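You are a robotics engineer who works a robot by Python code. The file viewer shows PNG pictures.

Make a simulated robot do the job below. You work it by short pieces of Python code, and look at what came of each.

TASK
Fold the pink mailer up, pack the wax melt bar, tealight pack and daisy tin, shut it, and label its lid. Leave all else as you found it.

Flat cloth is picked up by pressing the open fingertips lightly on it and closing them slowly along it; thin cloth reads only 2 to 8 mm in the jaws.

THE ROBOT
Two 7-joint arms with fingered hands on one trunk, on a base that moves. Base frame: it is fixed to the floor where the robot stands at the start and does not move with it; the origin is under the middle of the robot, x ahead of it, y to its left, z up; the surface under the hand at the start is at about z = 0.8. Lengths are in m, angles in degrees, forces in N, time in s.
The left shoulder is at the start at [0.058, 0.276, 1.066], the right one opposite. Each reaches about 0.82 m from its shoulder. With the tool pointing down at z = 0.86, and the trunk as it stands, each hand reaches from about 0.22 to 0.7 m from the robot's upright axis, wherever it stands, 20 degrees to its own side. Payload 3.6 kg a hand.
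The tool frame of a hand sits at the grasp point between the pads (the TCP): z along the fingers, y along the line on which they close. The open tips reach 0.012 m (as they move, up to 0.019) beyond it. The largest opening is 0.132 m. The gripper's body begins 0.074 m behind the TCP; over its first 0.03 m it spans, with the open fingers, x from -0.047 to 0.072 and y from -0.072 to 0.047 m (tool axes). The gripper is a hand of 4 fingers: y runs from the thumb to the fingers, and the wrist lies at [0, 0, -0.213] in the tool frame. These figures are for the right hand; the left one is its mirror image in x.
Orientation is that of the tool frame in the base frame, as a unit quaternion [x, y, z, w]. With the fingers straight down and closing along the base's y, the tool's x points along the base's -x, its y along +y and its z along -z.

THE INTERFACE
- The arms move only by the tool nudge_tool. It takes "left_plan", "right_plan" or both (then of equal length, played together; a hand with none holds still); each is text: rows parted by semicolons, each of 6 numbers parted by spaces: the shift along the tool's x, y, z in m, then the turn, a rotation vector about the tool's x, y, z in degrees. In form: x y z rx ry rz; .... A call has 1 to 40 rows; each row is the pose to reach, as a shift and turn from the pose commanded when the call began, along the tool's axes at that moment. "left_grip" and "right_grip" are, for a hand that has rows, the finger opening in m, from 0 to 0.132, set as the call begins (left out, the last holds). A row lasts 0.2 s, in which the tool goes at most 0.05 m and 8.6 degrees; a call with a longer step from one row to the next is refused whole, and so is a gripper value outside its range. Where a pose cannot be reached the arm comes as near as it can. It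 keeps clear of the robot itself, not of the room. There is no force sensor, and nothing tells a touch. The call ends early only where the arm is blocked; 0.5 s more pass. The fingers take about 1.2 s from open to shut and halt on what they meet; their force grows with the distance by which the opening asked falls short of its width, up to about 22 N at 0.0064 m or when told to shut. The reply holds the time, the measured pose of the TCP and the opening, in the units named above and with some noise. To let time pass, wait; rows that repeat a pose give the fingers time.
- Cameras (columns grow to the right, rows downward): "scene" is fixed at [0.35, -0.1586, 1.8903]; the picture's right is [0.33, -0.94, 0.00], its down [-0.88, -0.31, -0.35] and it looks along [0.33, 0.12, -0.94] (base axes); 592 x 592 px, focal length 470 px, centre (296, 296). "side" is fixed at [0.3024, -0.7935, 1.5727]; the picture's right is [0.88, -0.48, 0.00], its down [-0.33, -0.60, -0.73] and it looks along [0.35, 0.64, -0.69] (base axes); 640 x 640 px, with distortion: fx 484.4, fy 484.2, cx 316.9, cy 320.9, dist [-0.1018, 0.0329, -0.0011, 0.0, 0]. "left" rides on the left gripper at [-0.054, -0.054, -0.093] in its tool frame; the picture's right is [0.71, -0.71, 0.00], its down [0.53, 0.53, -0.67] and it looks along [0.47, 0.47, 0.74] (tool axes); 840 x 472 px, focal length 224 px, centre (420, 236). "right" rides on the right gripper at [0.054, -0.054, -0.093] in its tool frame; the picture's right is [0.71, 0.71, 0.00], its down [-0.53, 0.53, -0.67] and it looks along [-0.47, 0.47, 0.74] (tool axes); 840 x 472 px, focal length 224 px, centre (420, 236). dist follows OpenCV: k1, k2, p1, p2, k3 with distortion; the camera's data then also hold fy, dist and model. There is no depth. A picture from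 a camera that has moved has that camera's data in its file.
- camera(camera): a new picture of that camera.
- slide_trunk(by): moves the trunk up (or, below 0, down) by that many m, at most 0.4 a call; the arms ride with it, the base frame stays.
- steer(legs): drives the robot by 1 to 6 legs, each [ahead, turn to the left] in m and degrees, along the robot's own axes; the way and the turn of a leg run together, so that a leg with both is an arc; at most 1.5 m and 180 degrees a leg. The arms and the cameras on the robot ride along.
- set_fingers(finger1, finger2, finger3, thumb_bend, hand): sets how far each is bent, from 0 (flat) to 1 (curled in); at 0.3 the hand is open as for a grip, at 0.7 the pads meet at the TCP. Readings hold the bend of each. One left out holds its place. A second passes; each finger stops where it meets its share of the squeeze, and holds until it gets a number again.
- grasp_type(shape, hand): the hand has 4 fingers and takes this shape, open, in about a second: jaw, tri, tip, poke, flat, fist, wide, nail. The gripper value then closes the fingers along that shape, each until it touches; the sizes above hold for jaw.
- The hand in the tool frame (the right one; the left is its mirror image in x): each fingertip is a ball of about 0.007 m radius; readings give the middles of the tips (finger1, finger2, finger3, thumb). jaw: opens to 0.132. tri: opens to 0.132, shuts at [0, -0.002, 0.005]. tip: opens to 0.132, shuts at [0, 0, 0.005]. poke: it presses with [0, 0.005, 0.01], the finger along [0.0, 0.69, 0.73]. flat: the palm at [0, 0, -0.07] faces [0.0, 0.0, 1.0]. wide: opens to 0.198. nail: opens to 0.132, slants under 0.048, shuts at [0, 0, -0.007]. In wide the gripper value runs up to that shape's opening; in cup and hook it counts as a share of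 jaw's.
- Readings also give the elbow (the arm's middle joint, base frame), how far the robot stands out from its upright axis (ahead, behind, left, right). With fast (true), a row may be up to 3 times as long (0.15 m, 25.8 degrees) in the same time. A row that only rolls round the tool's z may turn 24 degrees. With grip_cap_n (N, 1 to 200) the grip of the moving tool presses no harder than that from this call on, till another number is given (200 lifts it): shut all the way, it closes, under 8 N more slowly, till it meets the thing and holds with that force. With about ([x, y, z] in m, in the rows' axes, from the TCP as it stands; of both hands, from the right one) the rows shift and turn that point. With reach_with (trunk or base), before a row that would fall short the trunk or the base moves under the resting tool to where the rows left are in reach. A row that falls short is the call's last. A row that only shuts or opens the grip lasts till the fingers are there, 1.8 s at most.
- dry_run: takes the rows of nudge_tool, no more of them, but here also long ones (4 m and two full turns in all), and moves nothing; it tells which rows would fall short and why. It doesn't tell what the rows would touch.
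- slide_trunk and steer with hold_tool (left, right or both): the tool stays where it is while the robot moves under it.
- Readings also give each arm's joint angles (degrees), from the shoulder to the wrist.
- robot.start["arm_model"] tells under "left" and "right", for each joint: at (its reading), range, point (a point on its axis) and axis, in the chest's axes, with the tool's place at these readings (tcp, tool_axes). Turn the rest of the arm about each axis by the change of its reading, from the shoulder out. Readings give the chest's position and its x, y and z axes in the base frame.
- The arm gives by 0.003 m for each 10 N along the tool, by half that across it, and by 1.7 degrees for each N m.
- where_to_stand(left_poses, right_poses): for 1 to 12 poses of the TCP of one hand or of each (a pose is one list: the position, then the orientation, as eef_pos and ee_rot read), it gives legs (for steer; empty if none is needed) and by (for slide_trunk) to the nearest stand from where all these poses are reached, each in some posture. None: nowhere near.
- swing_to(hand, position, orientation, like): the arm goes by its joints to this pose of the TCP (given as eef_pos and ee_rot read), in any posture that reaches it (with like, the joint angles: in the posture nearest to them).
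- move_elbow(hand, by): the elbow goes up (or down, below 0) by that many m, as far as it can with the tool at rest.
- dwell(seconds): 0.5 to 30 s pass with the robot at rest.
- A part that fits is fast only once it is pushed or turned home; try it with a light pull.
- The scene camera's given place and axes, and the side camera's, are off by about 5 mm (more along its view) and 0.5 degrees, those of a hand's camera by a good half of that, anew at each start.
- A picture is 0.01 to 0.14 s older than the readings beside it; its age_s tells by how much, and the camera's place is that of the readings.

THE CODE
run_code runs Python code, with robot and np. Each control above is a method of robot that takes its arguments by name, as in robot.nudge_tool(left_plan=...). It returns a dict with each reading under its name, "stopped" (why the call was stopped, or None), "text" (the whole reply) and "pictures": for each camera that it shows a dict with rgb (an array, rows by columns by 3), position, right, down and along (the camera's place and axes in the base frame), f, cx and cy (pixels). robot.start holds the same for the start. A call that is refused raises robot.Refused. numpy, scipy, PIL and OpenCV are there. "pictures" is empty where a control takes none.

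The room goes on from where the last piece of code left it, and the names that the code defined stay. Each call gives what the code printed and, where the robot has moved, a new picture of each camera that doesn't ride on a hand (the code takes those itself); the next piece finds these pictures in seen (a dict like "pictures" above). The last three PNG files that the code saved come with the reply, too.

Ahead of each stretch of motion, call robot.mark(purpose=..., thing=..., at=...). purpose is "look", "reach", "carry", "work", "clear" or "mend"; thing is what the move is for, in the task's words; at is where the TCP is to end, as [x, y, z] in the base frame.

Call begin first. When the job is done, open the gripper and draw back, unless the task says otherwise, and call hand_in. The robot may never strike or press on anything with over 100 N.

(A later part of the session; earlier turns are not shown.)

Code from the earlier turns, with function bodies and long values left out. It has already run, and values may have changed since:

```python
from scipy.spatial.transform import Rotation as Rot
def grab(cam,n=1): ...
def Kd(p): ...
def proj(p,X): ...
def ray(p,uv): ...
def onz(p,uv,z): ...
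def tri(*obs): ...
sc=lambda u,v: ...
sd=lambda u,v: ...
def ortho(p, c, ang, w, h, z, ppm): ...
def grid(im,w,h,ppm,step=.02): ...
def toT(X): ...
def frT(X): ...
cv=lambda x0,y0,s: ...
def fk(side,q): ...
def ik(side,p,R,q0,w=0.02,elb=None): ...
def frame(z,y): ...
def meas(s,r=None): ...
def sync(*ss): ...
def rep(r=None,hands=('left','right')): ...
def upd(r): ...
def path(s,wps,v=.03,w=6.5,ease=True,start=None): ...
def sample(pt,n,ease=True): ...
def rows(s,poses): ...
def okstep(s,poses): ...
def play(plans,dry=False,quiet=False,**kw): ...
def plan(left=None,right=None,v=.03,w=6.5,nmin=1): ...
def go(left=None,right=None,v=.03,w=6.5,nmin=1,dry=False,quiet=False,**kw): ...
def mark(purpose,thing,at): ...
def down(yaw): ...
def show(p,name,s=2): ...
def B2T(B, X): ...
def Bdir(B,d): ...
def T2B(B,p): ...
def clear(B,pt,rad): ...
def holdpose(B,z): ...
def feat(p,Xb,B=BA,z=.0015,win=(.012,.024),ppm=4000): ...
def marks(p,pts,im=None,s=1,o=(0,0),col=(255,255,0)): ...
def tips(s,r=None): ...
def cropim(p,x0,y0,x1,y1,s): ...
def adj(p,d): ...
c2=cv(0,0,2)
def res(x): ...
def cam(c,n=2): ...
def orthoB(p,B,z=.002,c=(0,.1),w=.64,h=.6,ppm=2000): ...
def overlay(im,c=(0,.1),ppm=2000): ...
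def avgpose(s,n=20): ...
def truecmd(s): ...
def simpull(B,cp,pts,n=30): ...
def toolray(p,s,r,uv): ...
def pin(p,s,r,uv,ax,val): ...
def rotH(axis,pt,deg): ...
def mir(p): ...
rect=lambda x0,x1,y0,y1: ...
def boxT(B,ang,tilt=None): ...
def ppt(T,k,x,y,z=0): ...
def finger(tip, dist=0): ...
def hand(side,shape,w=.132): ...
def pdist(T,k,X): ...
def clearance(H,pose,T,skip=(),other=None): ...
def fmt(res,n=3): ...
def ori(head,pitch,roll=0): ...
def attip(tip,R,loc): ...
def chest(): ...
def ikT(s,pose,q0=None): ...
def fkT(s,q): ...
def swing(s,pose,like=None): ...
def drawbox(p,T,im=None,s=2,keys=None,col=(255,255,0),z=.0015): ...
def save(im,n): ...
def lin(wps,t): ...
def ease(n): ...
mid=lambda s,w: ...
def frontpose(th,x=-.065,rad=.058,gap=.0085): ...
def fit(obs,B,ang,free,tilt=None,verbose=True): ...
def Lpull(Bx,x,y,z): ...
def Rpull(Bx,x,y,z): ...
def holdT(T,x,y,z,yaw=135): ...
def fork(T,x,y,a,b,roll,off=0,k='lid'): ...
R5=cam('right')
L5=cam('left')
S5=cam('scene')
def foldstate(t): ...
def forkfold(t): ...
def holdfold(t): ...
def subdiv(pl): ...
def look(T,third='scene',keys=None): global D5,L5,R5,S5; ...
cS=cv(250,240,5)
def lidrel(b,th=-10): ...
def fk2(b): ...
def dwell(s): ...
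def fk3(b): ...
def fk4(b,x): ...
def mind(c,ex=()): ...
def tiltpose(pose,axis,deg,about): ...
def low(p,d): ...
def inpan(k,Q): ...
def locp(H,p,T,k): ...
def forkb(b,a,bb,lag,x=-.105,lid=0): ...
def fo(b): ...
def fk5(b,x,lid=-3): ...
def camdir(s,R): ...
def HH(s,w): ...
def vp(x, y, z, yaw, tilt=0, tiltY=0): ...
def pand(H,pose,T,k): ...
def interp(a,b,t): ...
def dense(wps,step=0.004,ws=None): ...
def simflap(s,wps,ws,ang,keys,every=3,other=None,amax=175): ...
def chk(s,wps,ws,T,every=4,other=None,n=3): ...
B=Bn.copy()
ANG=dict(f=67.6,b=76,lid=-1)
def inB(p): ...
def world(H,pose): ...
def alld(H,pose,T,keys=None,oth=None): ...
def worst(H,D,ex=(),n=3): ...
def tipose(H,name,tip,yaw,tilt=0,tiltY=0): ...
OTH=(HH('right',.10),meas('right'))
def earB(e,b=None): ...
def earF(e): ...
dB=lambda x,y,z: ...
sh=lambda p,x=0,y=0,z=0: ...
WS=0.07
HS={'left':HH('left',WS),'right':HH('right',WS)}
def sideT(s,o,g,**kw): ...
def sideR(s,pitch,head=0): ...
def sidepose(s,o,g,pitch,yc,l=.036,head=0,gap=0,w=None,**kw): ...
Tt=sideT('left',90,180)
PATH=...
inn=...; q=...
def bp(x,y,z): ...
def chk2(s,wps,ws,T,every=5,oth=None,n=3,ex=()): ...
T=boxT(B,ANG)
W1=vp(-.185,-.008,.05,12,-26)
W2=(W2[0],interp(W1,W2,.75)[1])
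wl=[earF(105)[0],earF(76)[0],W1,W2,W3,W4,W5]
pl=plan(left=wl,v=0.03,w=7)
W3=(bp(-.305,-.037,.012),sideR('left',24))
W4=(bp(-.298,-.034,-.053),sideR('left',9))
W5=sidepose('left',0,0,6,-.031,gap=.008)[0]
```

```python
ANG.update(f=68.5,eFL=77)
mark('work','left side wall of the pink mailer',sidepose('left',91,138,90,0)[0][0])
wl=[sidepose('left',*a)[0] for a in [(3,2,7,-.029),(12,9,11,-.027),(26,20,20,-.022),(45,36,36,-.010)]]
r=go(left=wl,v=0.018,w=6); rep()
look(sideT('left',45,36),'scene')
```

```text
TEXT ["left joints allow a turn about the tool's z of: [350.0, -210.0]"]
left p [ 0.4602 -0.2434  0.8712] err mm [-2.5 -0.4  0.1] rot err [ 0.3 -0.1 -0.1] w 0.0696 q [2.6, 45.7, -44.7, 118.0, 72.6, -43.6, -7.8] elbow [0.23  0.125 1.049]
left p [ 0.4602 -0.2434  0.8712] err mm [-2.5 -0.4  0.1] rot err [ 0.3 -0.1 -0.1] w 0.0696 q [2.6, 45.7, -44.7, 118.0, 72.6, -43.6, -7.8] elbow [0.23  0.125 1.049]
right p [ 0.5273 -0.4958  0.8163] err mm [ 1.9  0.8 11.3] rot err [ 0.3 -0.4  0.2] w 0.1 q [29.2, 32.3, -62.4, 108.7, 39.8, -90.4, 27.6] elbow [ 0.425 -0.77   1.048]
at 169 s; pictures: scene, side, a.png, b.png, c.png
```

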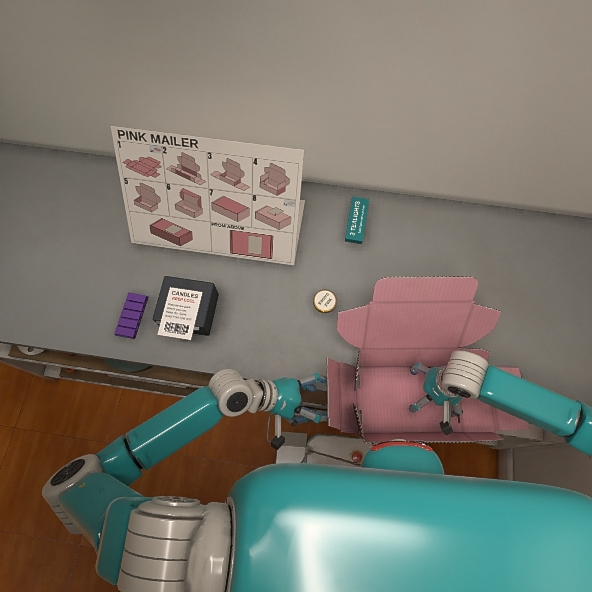

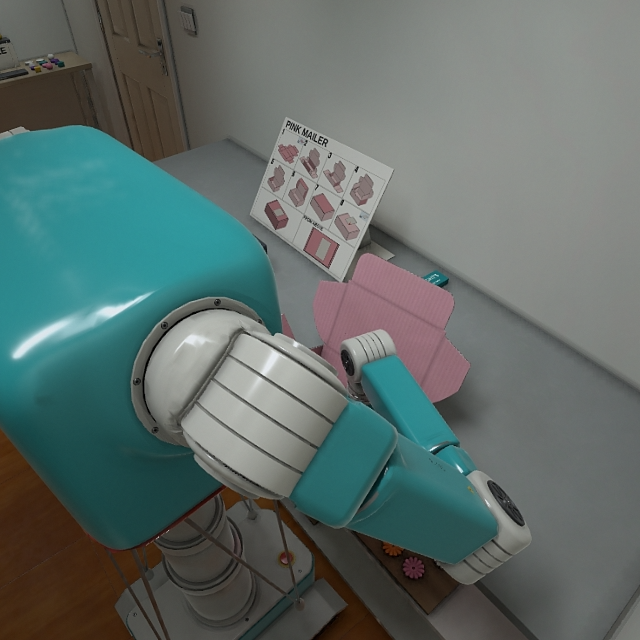

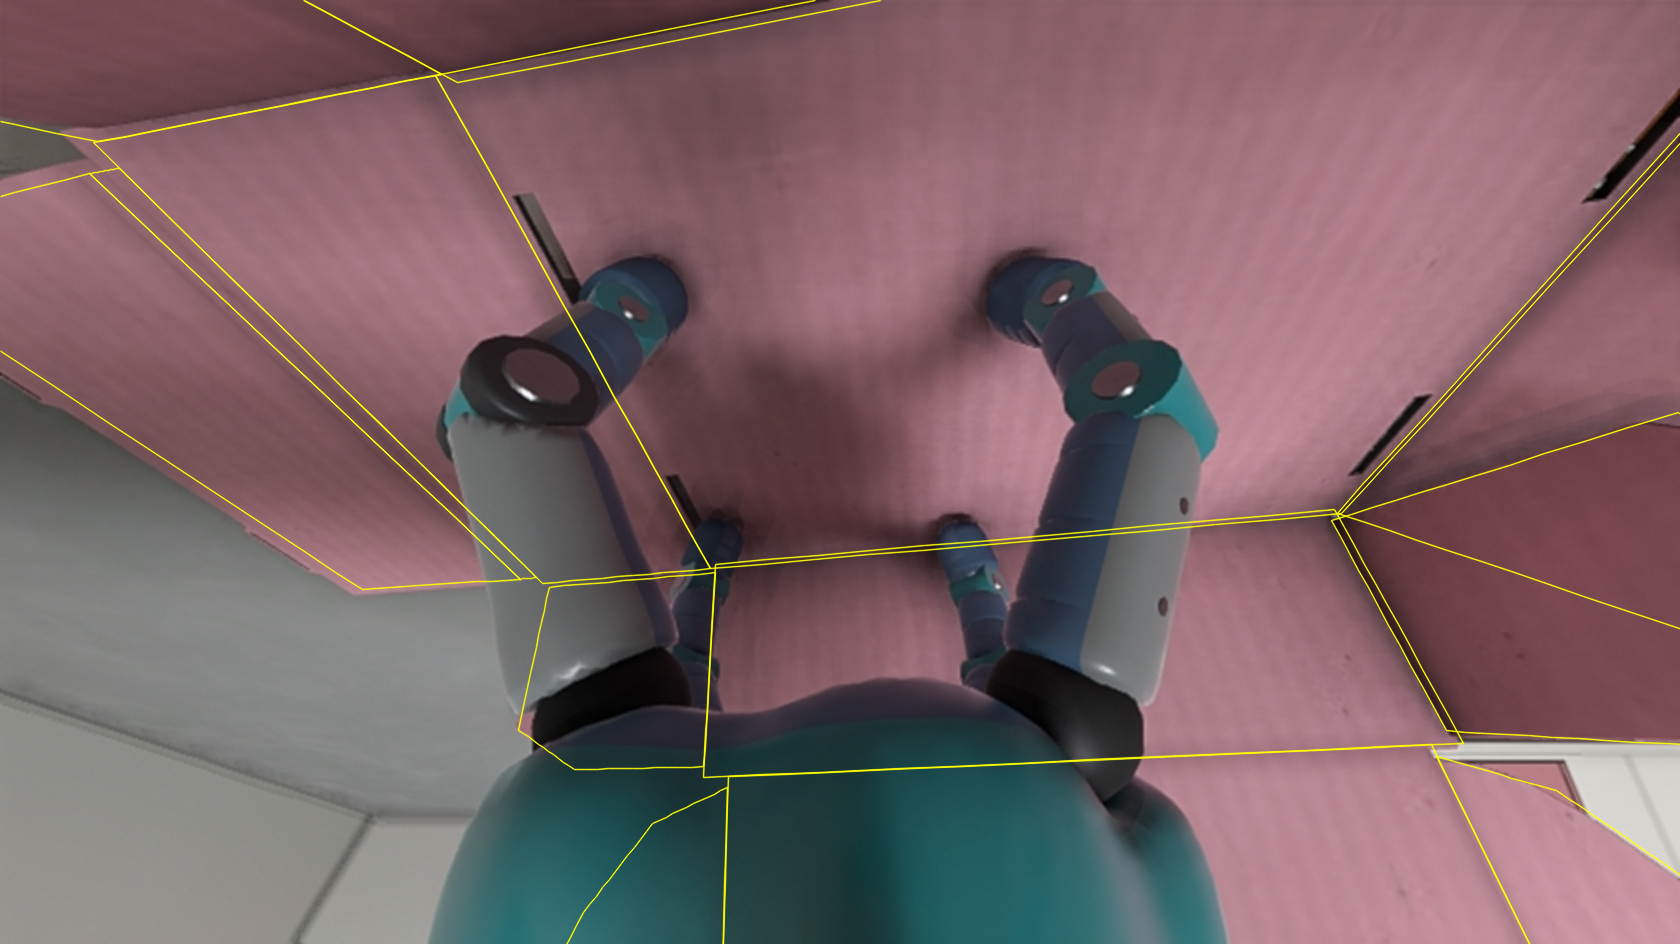

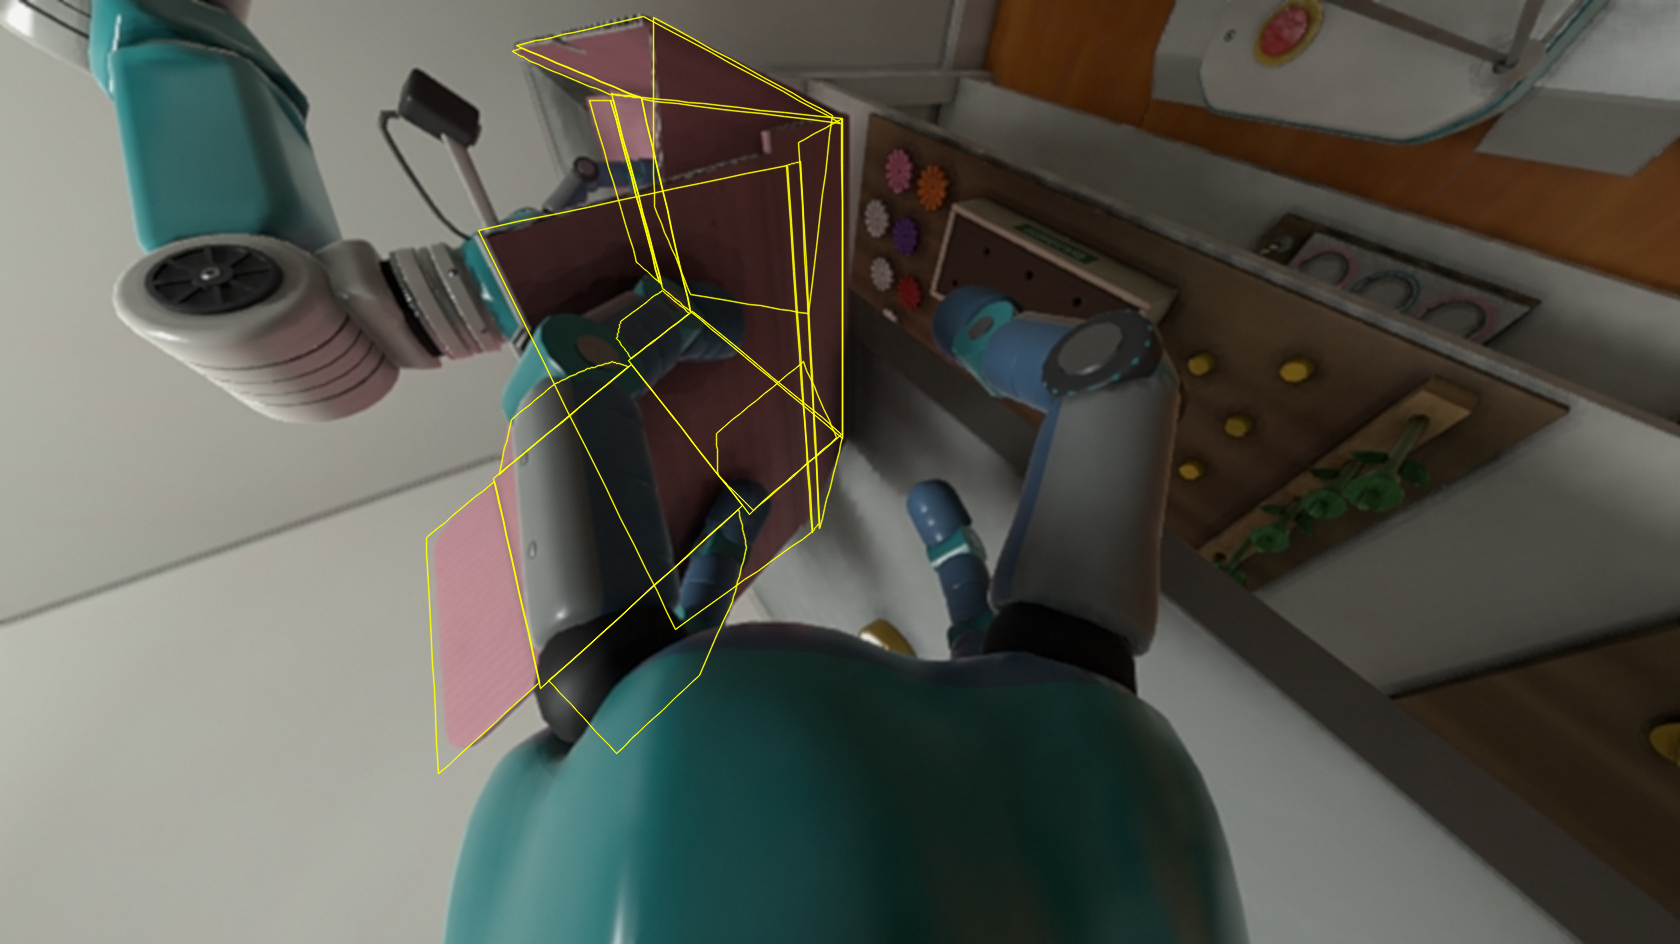

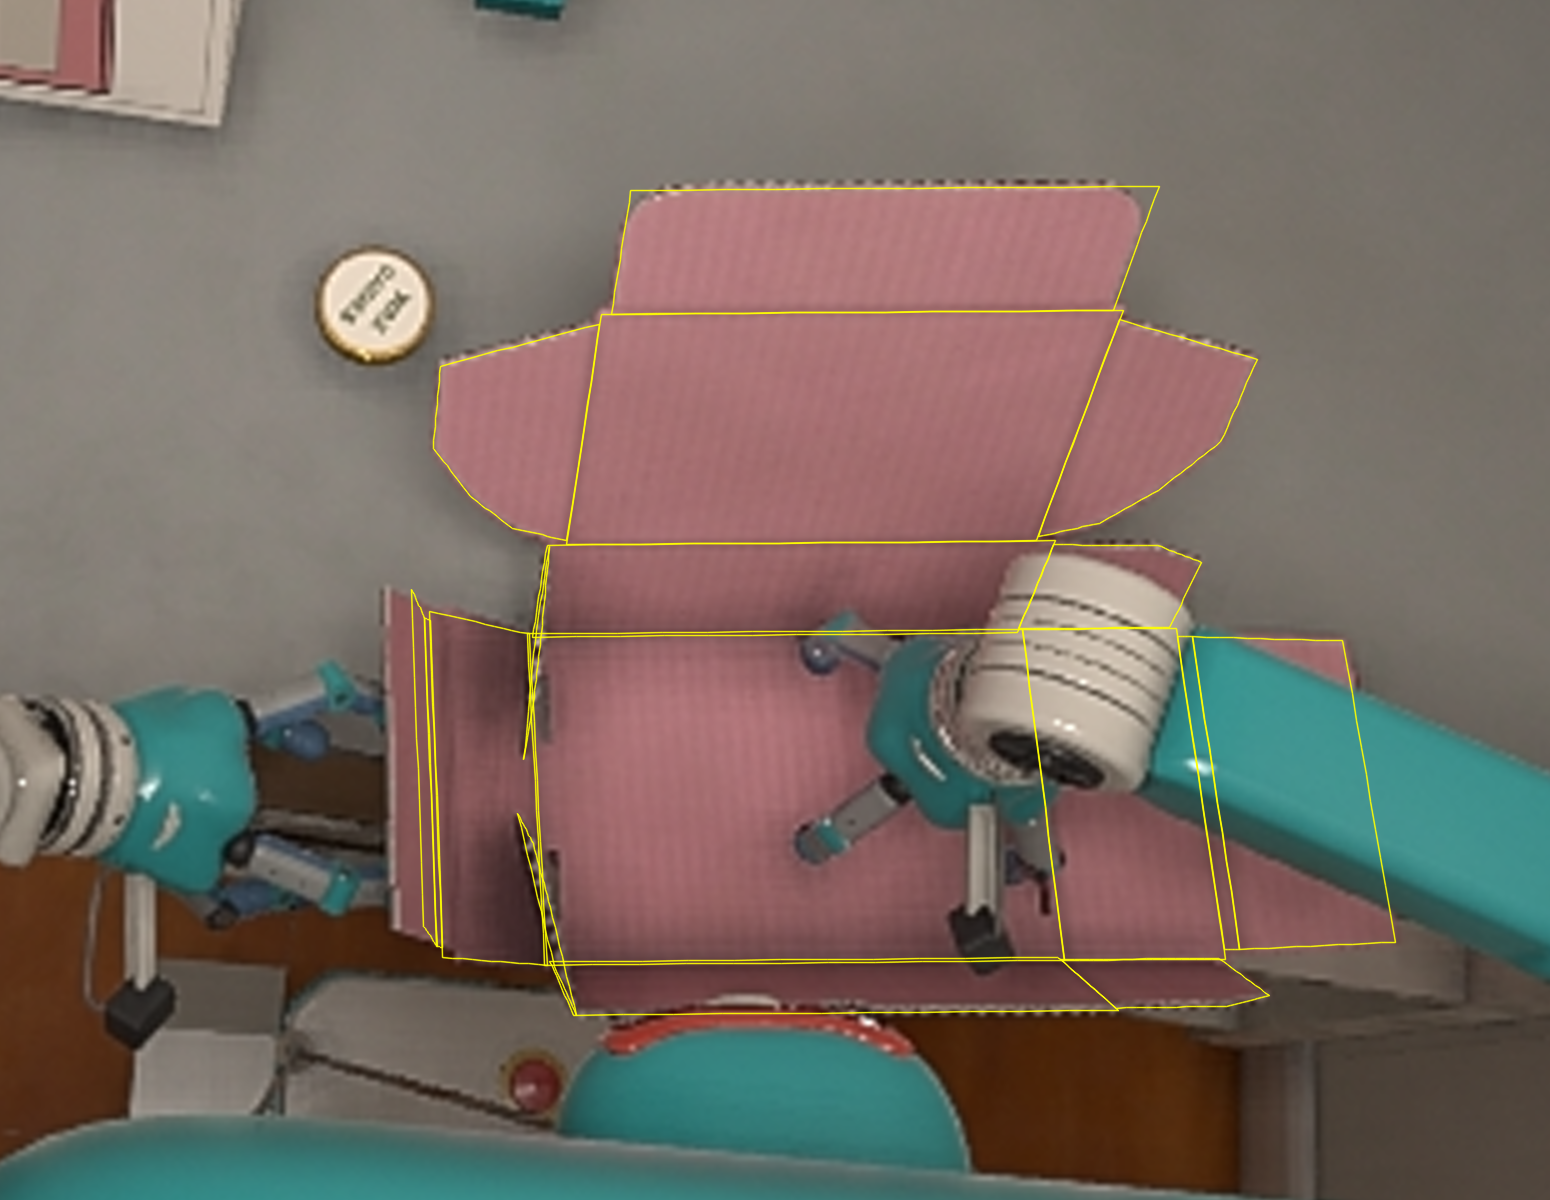

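```python
L11,R11,S11=L5,R5,S5
obs=[(L11,'iL',(-0.262615,-0.067388),c2(484,237)),(L11,'oL',(-0.186308,-0.0739286),c2(766,131)),(L11,'iL',(-0.193245,-0.0698655),c2(757,155)),
     (S11,'iL',(-0.262615,-0.067388),cS(396,928)),(S11,'iL',(-0.262615,0.067388),cS(386,588)),(S11,'oL',(-0.186308,-0.0739286),cS(452,953))]
_,An=fit(obs,B,dict(ANG,oL=50,sL=8,iL=8),['oL','iL']); print(An)
Tn=boxT(B,An)
Q=locp(HS['left'],meas('left'),Tn,'iL')
print({str(n):Q[i].round(4).tolist() for i,n in enumerate(HS['left'][0]) if n.endswith('tip')})
```

```text
{'oL': np.float64(51.5), 'iL': np.float64(8.4)} res [-0.8  1.3  1.2  1.6  0.5  1.5  0.  -0.8 -0.3  0.2  1.6  1.1]
{'f': 68.5, 'b': np.float64(67.04409909819599), 'lid': np.float64(-2.127389367481383), 'eBL': 80, 'eFL': 77, 'oL': np.float64(51.47787377508428), 'sL': 8, 'iL': np.float64(8.393397876588024)}
{'f1tip': [-0.2278, -0.0423, -0.0071], 'f2tip': [-0.2279, 0.0171, -0.0069], 'f3tip': [-0.1968, 0.0173, -0.0575], 'thtip': [-0.1967, -0.0421, -0.0577]}
at 169 s; pictures: none, as the robot has not moved
```

```python
wl=[sidepose('left',*a)[0] for a in [(62,19,46,-.003),(76,23,58,0),(88,29,68,0),(91,42,75,0),(91,58,81,0)]]
pl=plan(left=wl,v=0.016,w=6); play(pl,dry=True)
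r=play(pl); rep()
look(sideT('left',91,58,eFL=95,eBL=95),'scene')
```

```text
dry: every row is in reach
left fingertips at the last pose, as now bent (base frame): [[0.521, -0.275, 0.906], [0.576, -0.255, 0.906], [0.557, -0.201, 0.896], [0.502, -0.221, 0.897]]
TEXT ["left joints allow a turn about the tool's z of: [270.0, -150.0]"]
left p [ 0.4855 -0.3307  0.9075] err mm [-1.6  0.5  1.4] rot err [ 0.2 -0.2 -0.1] w 0.0695 q [34.7, 15.8, -60.2, 114.7, 40.7, -102.2, 42.7] elbow [ 0.404 -0.031  1.037]
left p [ 0.4855 -0.3307  0.9075] err mm [-1.6  0.5  1.4] rot err [ 0.2 -0.2 -0.1] w 0.0695 q [34.7, 15.8, -60.2, 114.7, 40.7, -102.2, 42.7] elbow [ 0.404 -0.031  1.037]
right p [ 0.5275 -0.4959  0.816 ] err mm [ 2.1  0.6 11. ] rot err [ 0.3 -0.5  0.2] w 0.0998 q [29.2, 32.3, -62.5, 108.6, 39.7, -90.3, 27.6] elbow [ 0.425 -0.77   1.048]
at 172 s; pictures: scene, side, a.png, b.png, c.png
```

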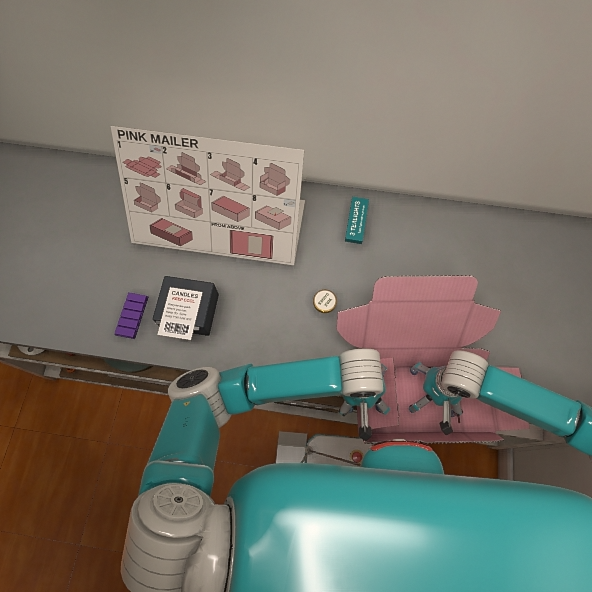

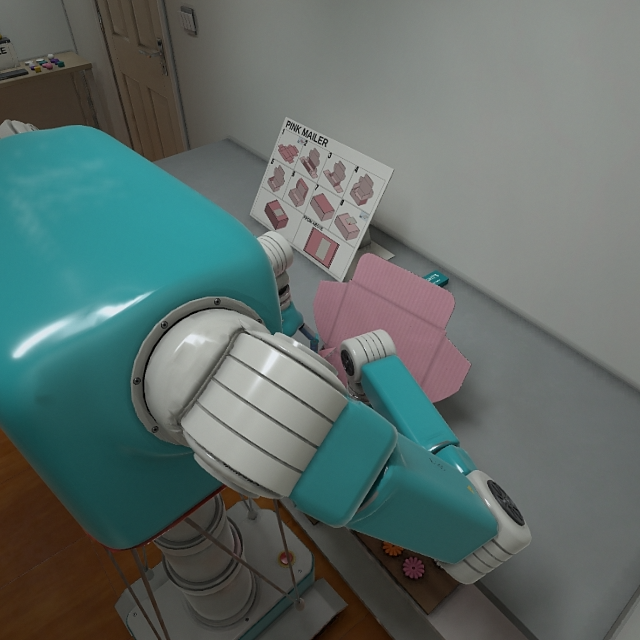

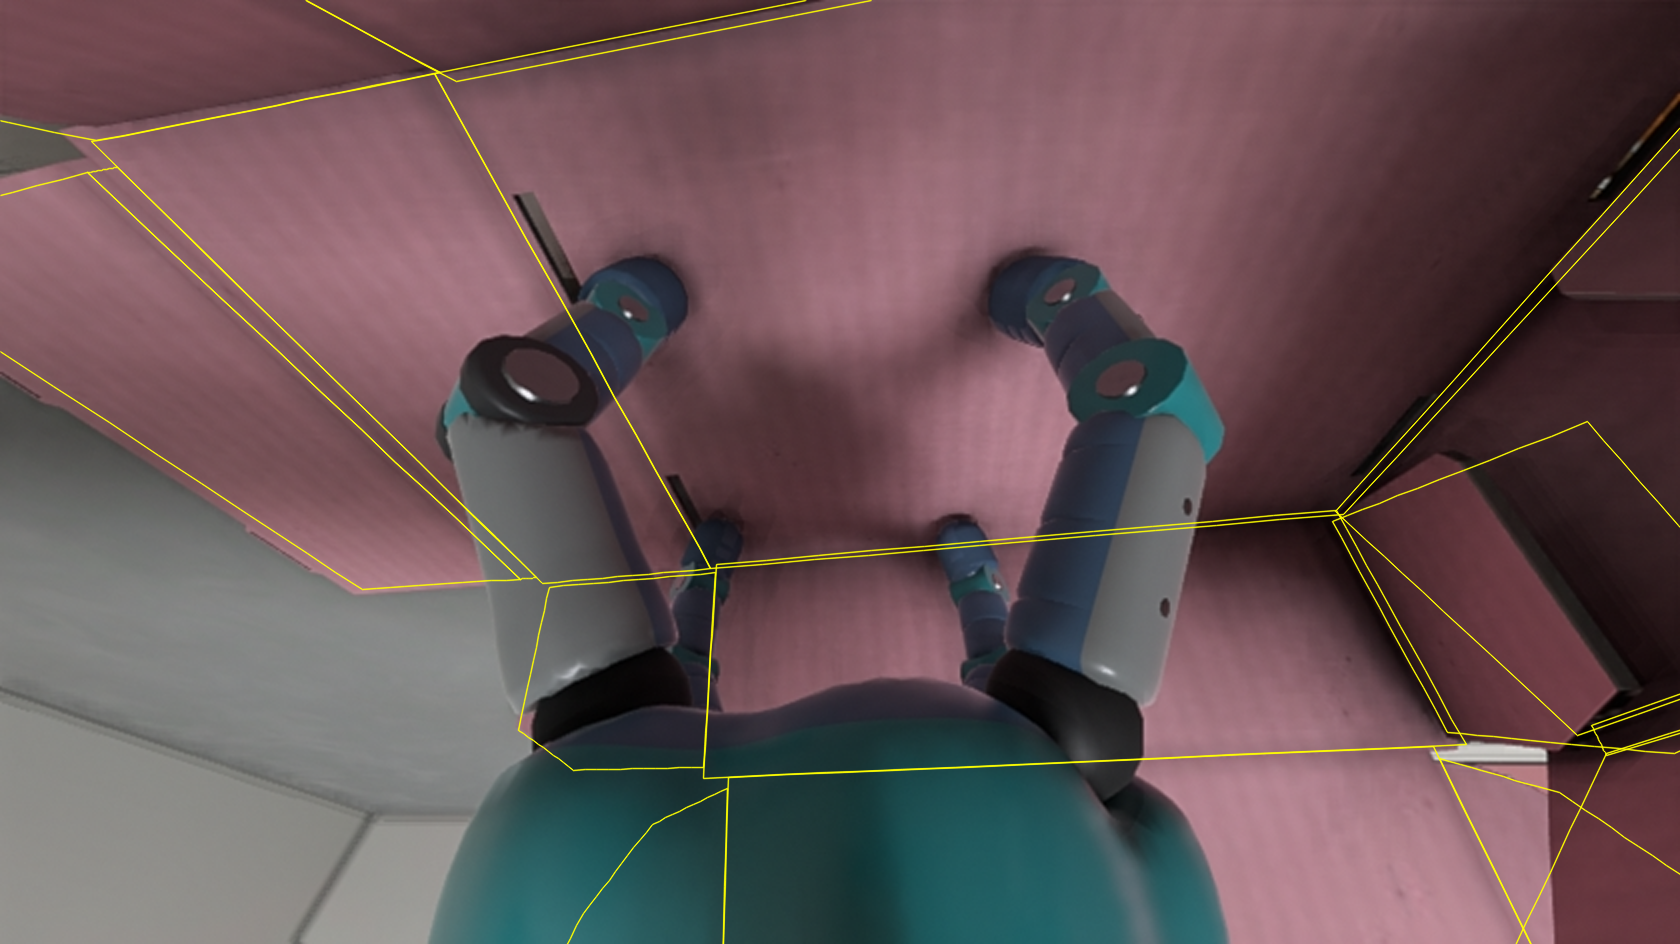

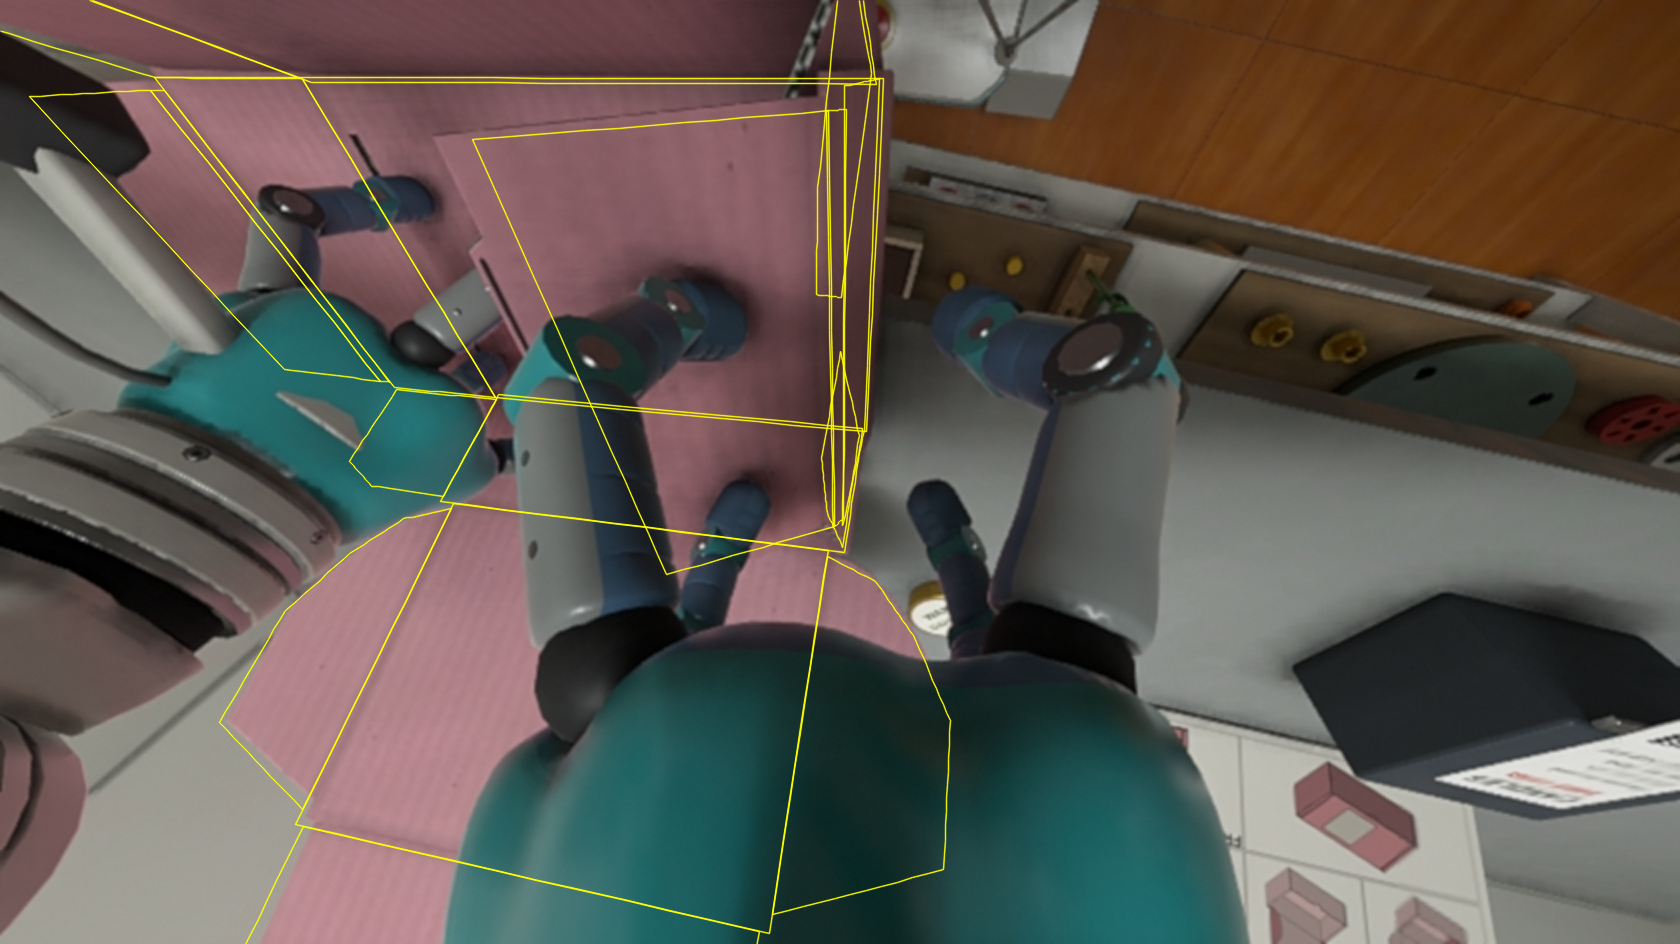

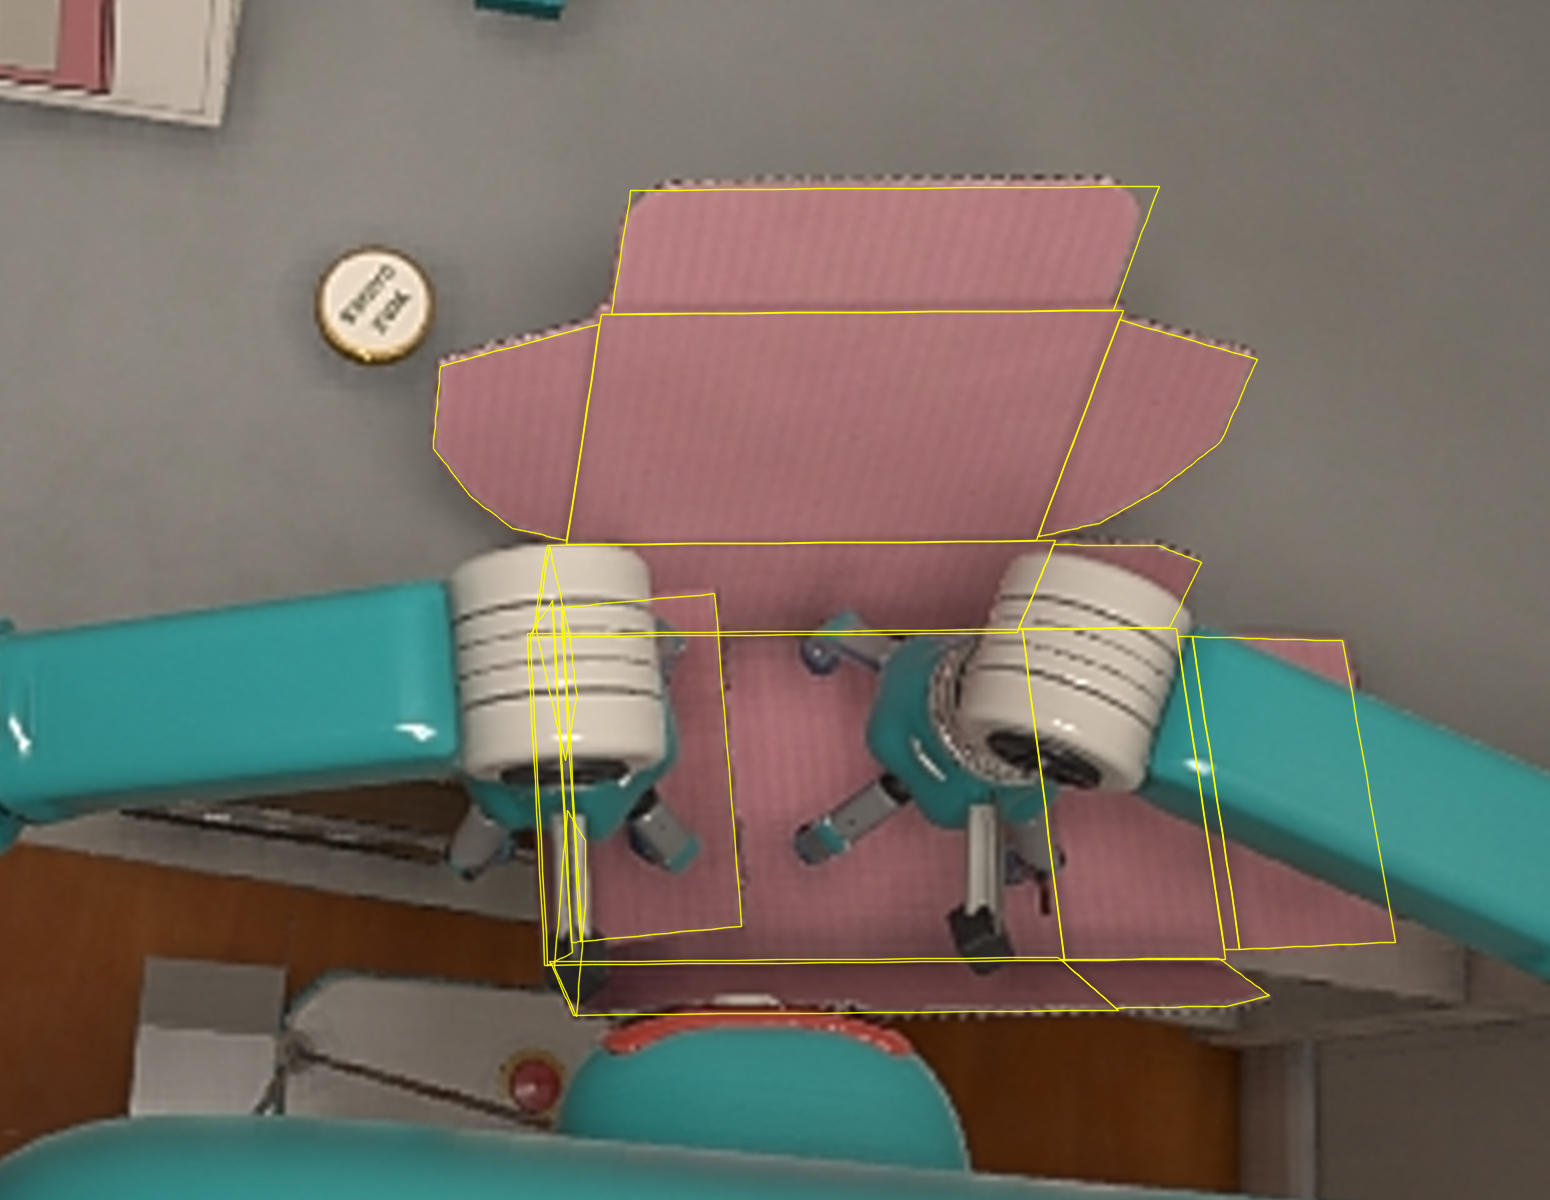

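```python
L12,R12,S12=L5,R5,S5
obs=[(L12,'iL',(-0.262615,-0.067388),c2(437,136)),(L12,'oL',(-0.186308,-0.0739286),c2(850,72)),(L12,'iL',(-0.193245,-0.0698655),c2(816,96)),
     (R12,'iL',[(-0.193245,0.0698655),(-0.262615,0.067388)],c2(1552,900)),(R12,'iL',(-0.193245,0.0698655),c2(1547,752)),
     (R12,'eBL',(-0.182344,0.077298),c2(1455,452)),(R12,'eBL',(-0.182344,0.127839),c2(1628,688)),(R12,'b',(-0.1124785,0.144686),c2(1456,745)),
     (R12,'eFL',(-0.182344,-0.077298),c2(1555,285)),(L12,'eFL',[(-0.1124785,-0.141713),(-0.15856,-0.140722)],c2(800,80)),(L12,'eFL',[(-0.1124785,-0.141713),(-0.15856,-0.140722)],c2(822,5))]
_,An=fit(obs,B,dict(ANG,oL=93,sL=28,iL=26,eBL=115,eFL=115),['oL','iL','eBL','eFL','b','f']); print(An)
Tn=boxT(B,An)
for k,sy in (('eBL',1),('eFL',-1)):
    for x,y in ((-.15856,.140722),(-.182344,.127839),(-.182344,.077298)):
        P=ppt(Tn,k,x,sy*y); print(k,inB(P).round(4),(np.linalg.inv(Tn['iL'])@np.r_[P,1])[:3].round(4))
im=np.clip(R12['rgb'].astype(float)*2.2,0,255).astype(np.uint8)
from PIL import Image
Image.fromarray(im[60:472,560:840]).resize((280*4,412*4),Image.LANCZOS).save('a.png')
```

```text
{'oL': np.float64(93.6), 'iL': np.float64(23.8), 'eBL': np.float64(112.5), 'eFL': np.float64(117.0), 'b': np.float64(66.2), 'f': np.float64(71.6)} res [ 1.3  0.2 -3.4  1.6 -0.2  1.9  0.3  3.6 -1.8  0.3 -1.3 -0.   1.2  0.3 -0.5 -1.   1.1 -0.9  0.5]
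{'f': np.float64(71.60978775565954), 'b': np.float64(66.24978335760869), 'lid': np.float64(-2.127389367481383), 'eBL': np.float64(112.52098021874448), 'eFL': np.float64(116.96733034442931), 'oL': np.float64(93.60107658423753), 'sL': 28, 'iL': np.float64(23.759409188787984)}
eBL [-0.0948  0.0619  0.0798] [-0.2038  0.0619  0.0074]
eBL [-0.0857  0.0366  0.0768] [-0.2096  0.0366  0.015 ]
eBL [-0.0857  0.0162  0.0306] [-0.1833  0.0162  0.053 ]
eFL [-0.0916 -0.056   0.0778] [-0.2054 -0.056   0.0108]
eFL [-0.0808 -0.0318  0.0723] [-0.2111 -0.0318  0.0215]
eFL [-0.0808 -0.0159  0.0243] [-0.1838 -0.0159  0.061 ]
at 172 s; pictures: a.png
```

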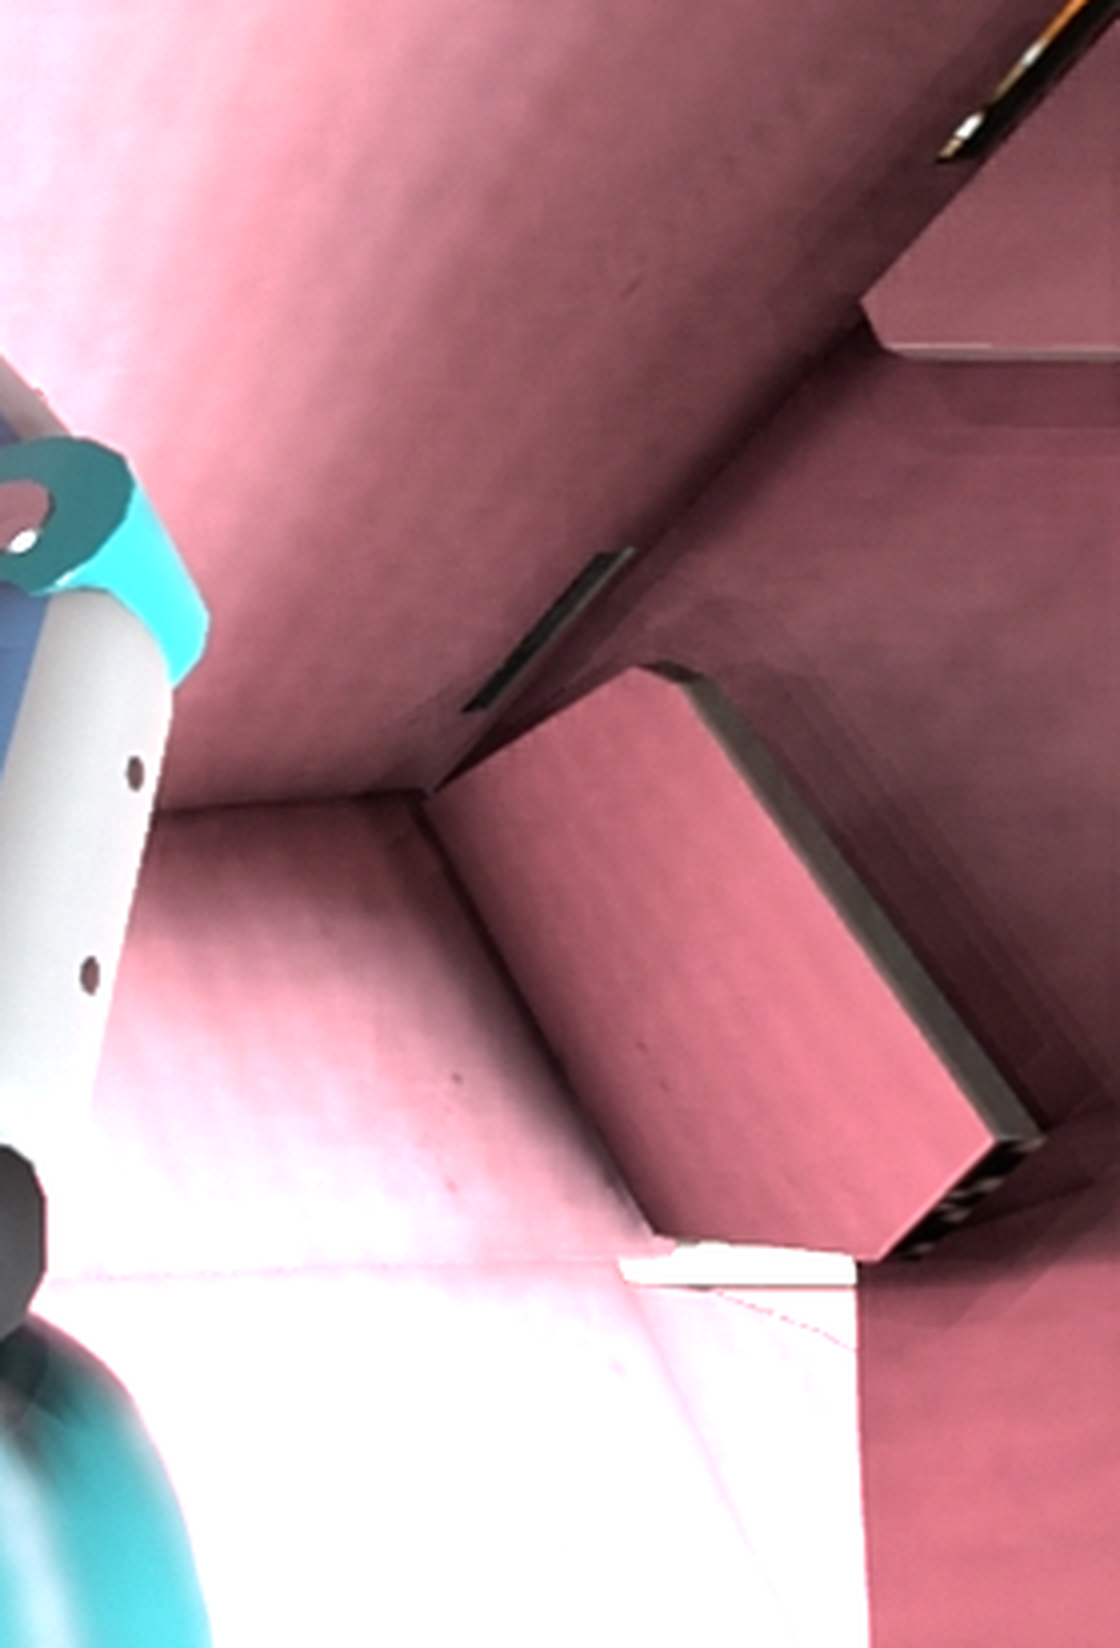

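```python
ANG.update(f=71,b=66.3)
Q=locp(HS['left'],meas('left'),Tn,'iL'); print({str(n):Q[i].round(4).tolist() for i,n in enumerate(HS['left'][0]) if n.endswith('tip')})
wl=[sidepose('left',*a,l=l)[0] for a,l in [((88,70,85,0),.035),((86,84,88,0),.035),((86,96,90,0),.036)]]
for p in wl: print(inB(p[0]).round(4))
r=go(left=wl,v=0.008,w=5); rep()
look(sideT('left',86,96,eFL=92,eBL=92,f=76,b=76),'scene')
```

```text
{'f1tip': [-0.2272, -0.0313, -0.0095], 'f2tip': [-0.2274, 0.0281, -0.0097], 'f3tip': [-0.1739, 0.0282, -0.0355], 'thtip': [-0.1737, -0.0312, -0.0354]}
[-0.1148  0.      0.1033]
[-0.1126  0.      0.0978]
[-0.1083 -0.      0.0912]
TEXT ["left joints allow a turn about the tool's z of: [250.0, -140.0]"]
left p [ 0.4854 -0.3386  0.8956] err mm [-2.7 -1.3  4.4] rot err [-0.4 -0.3 -0. ] w 0.0703 q [43.4, 13.0, -67.8, 107.5, 45.5, -103.3, 49.6] elbow [ 0.445 -0.055  1.063]
left p [ 0.4854 -0.3386  0.8956] err mm [-2.7 -1.3  4.4] rot err [-0.4 -0.3 -0. ] w 0.0703 q [43.4, 13.0, -67.8, 107.5, 45.5, -103.3, 49.6] elbow [ 0.445 -0.055  1.063]
right p [ 0.5273 -0.4957  0.8161] err mm [ 1.9  0.9 11.1] rot err [ 0.4 -0.6  0.2] w 0.1 q [29.2, 32.3, -62.4, 108.5, 39.7, -90.2, 27.5] elbow [ 0.425 -0.77   1.048]
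at 173 s; pictures: scene, side, a.png, b.png, c.png
```

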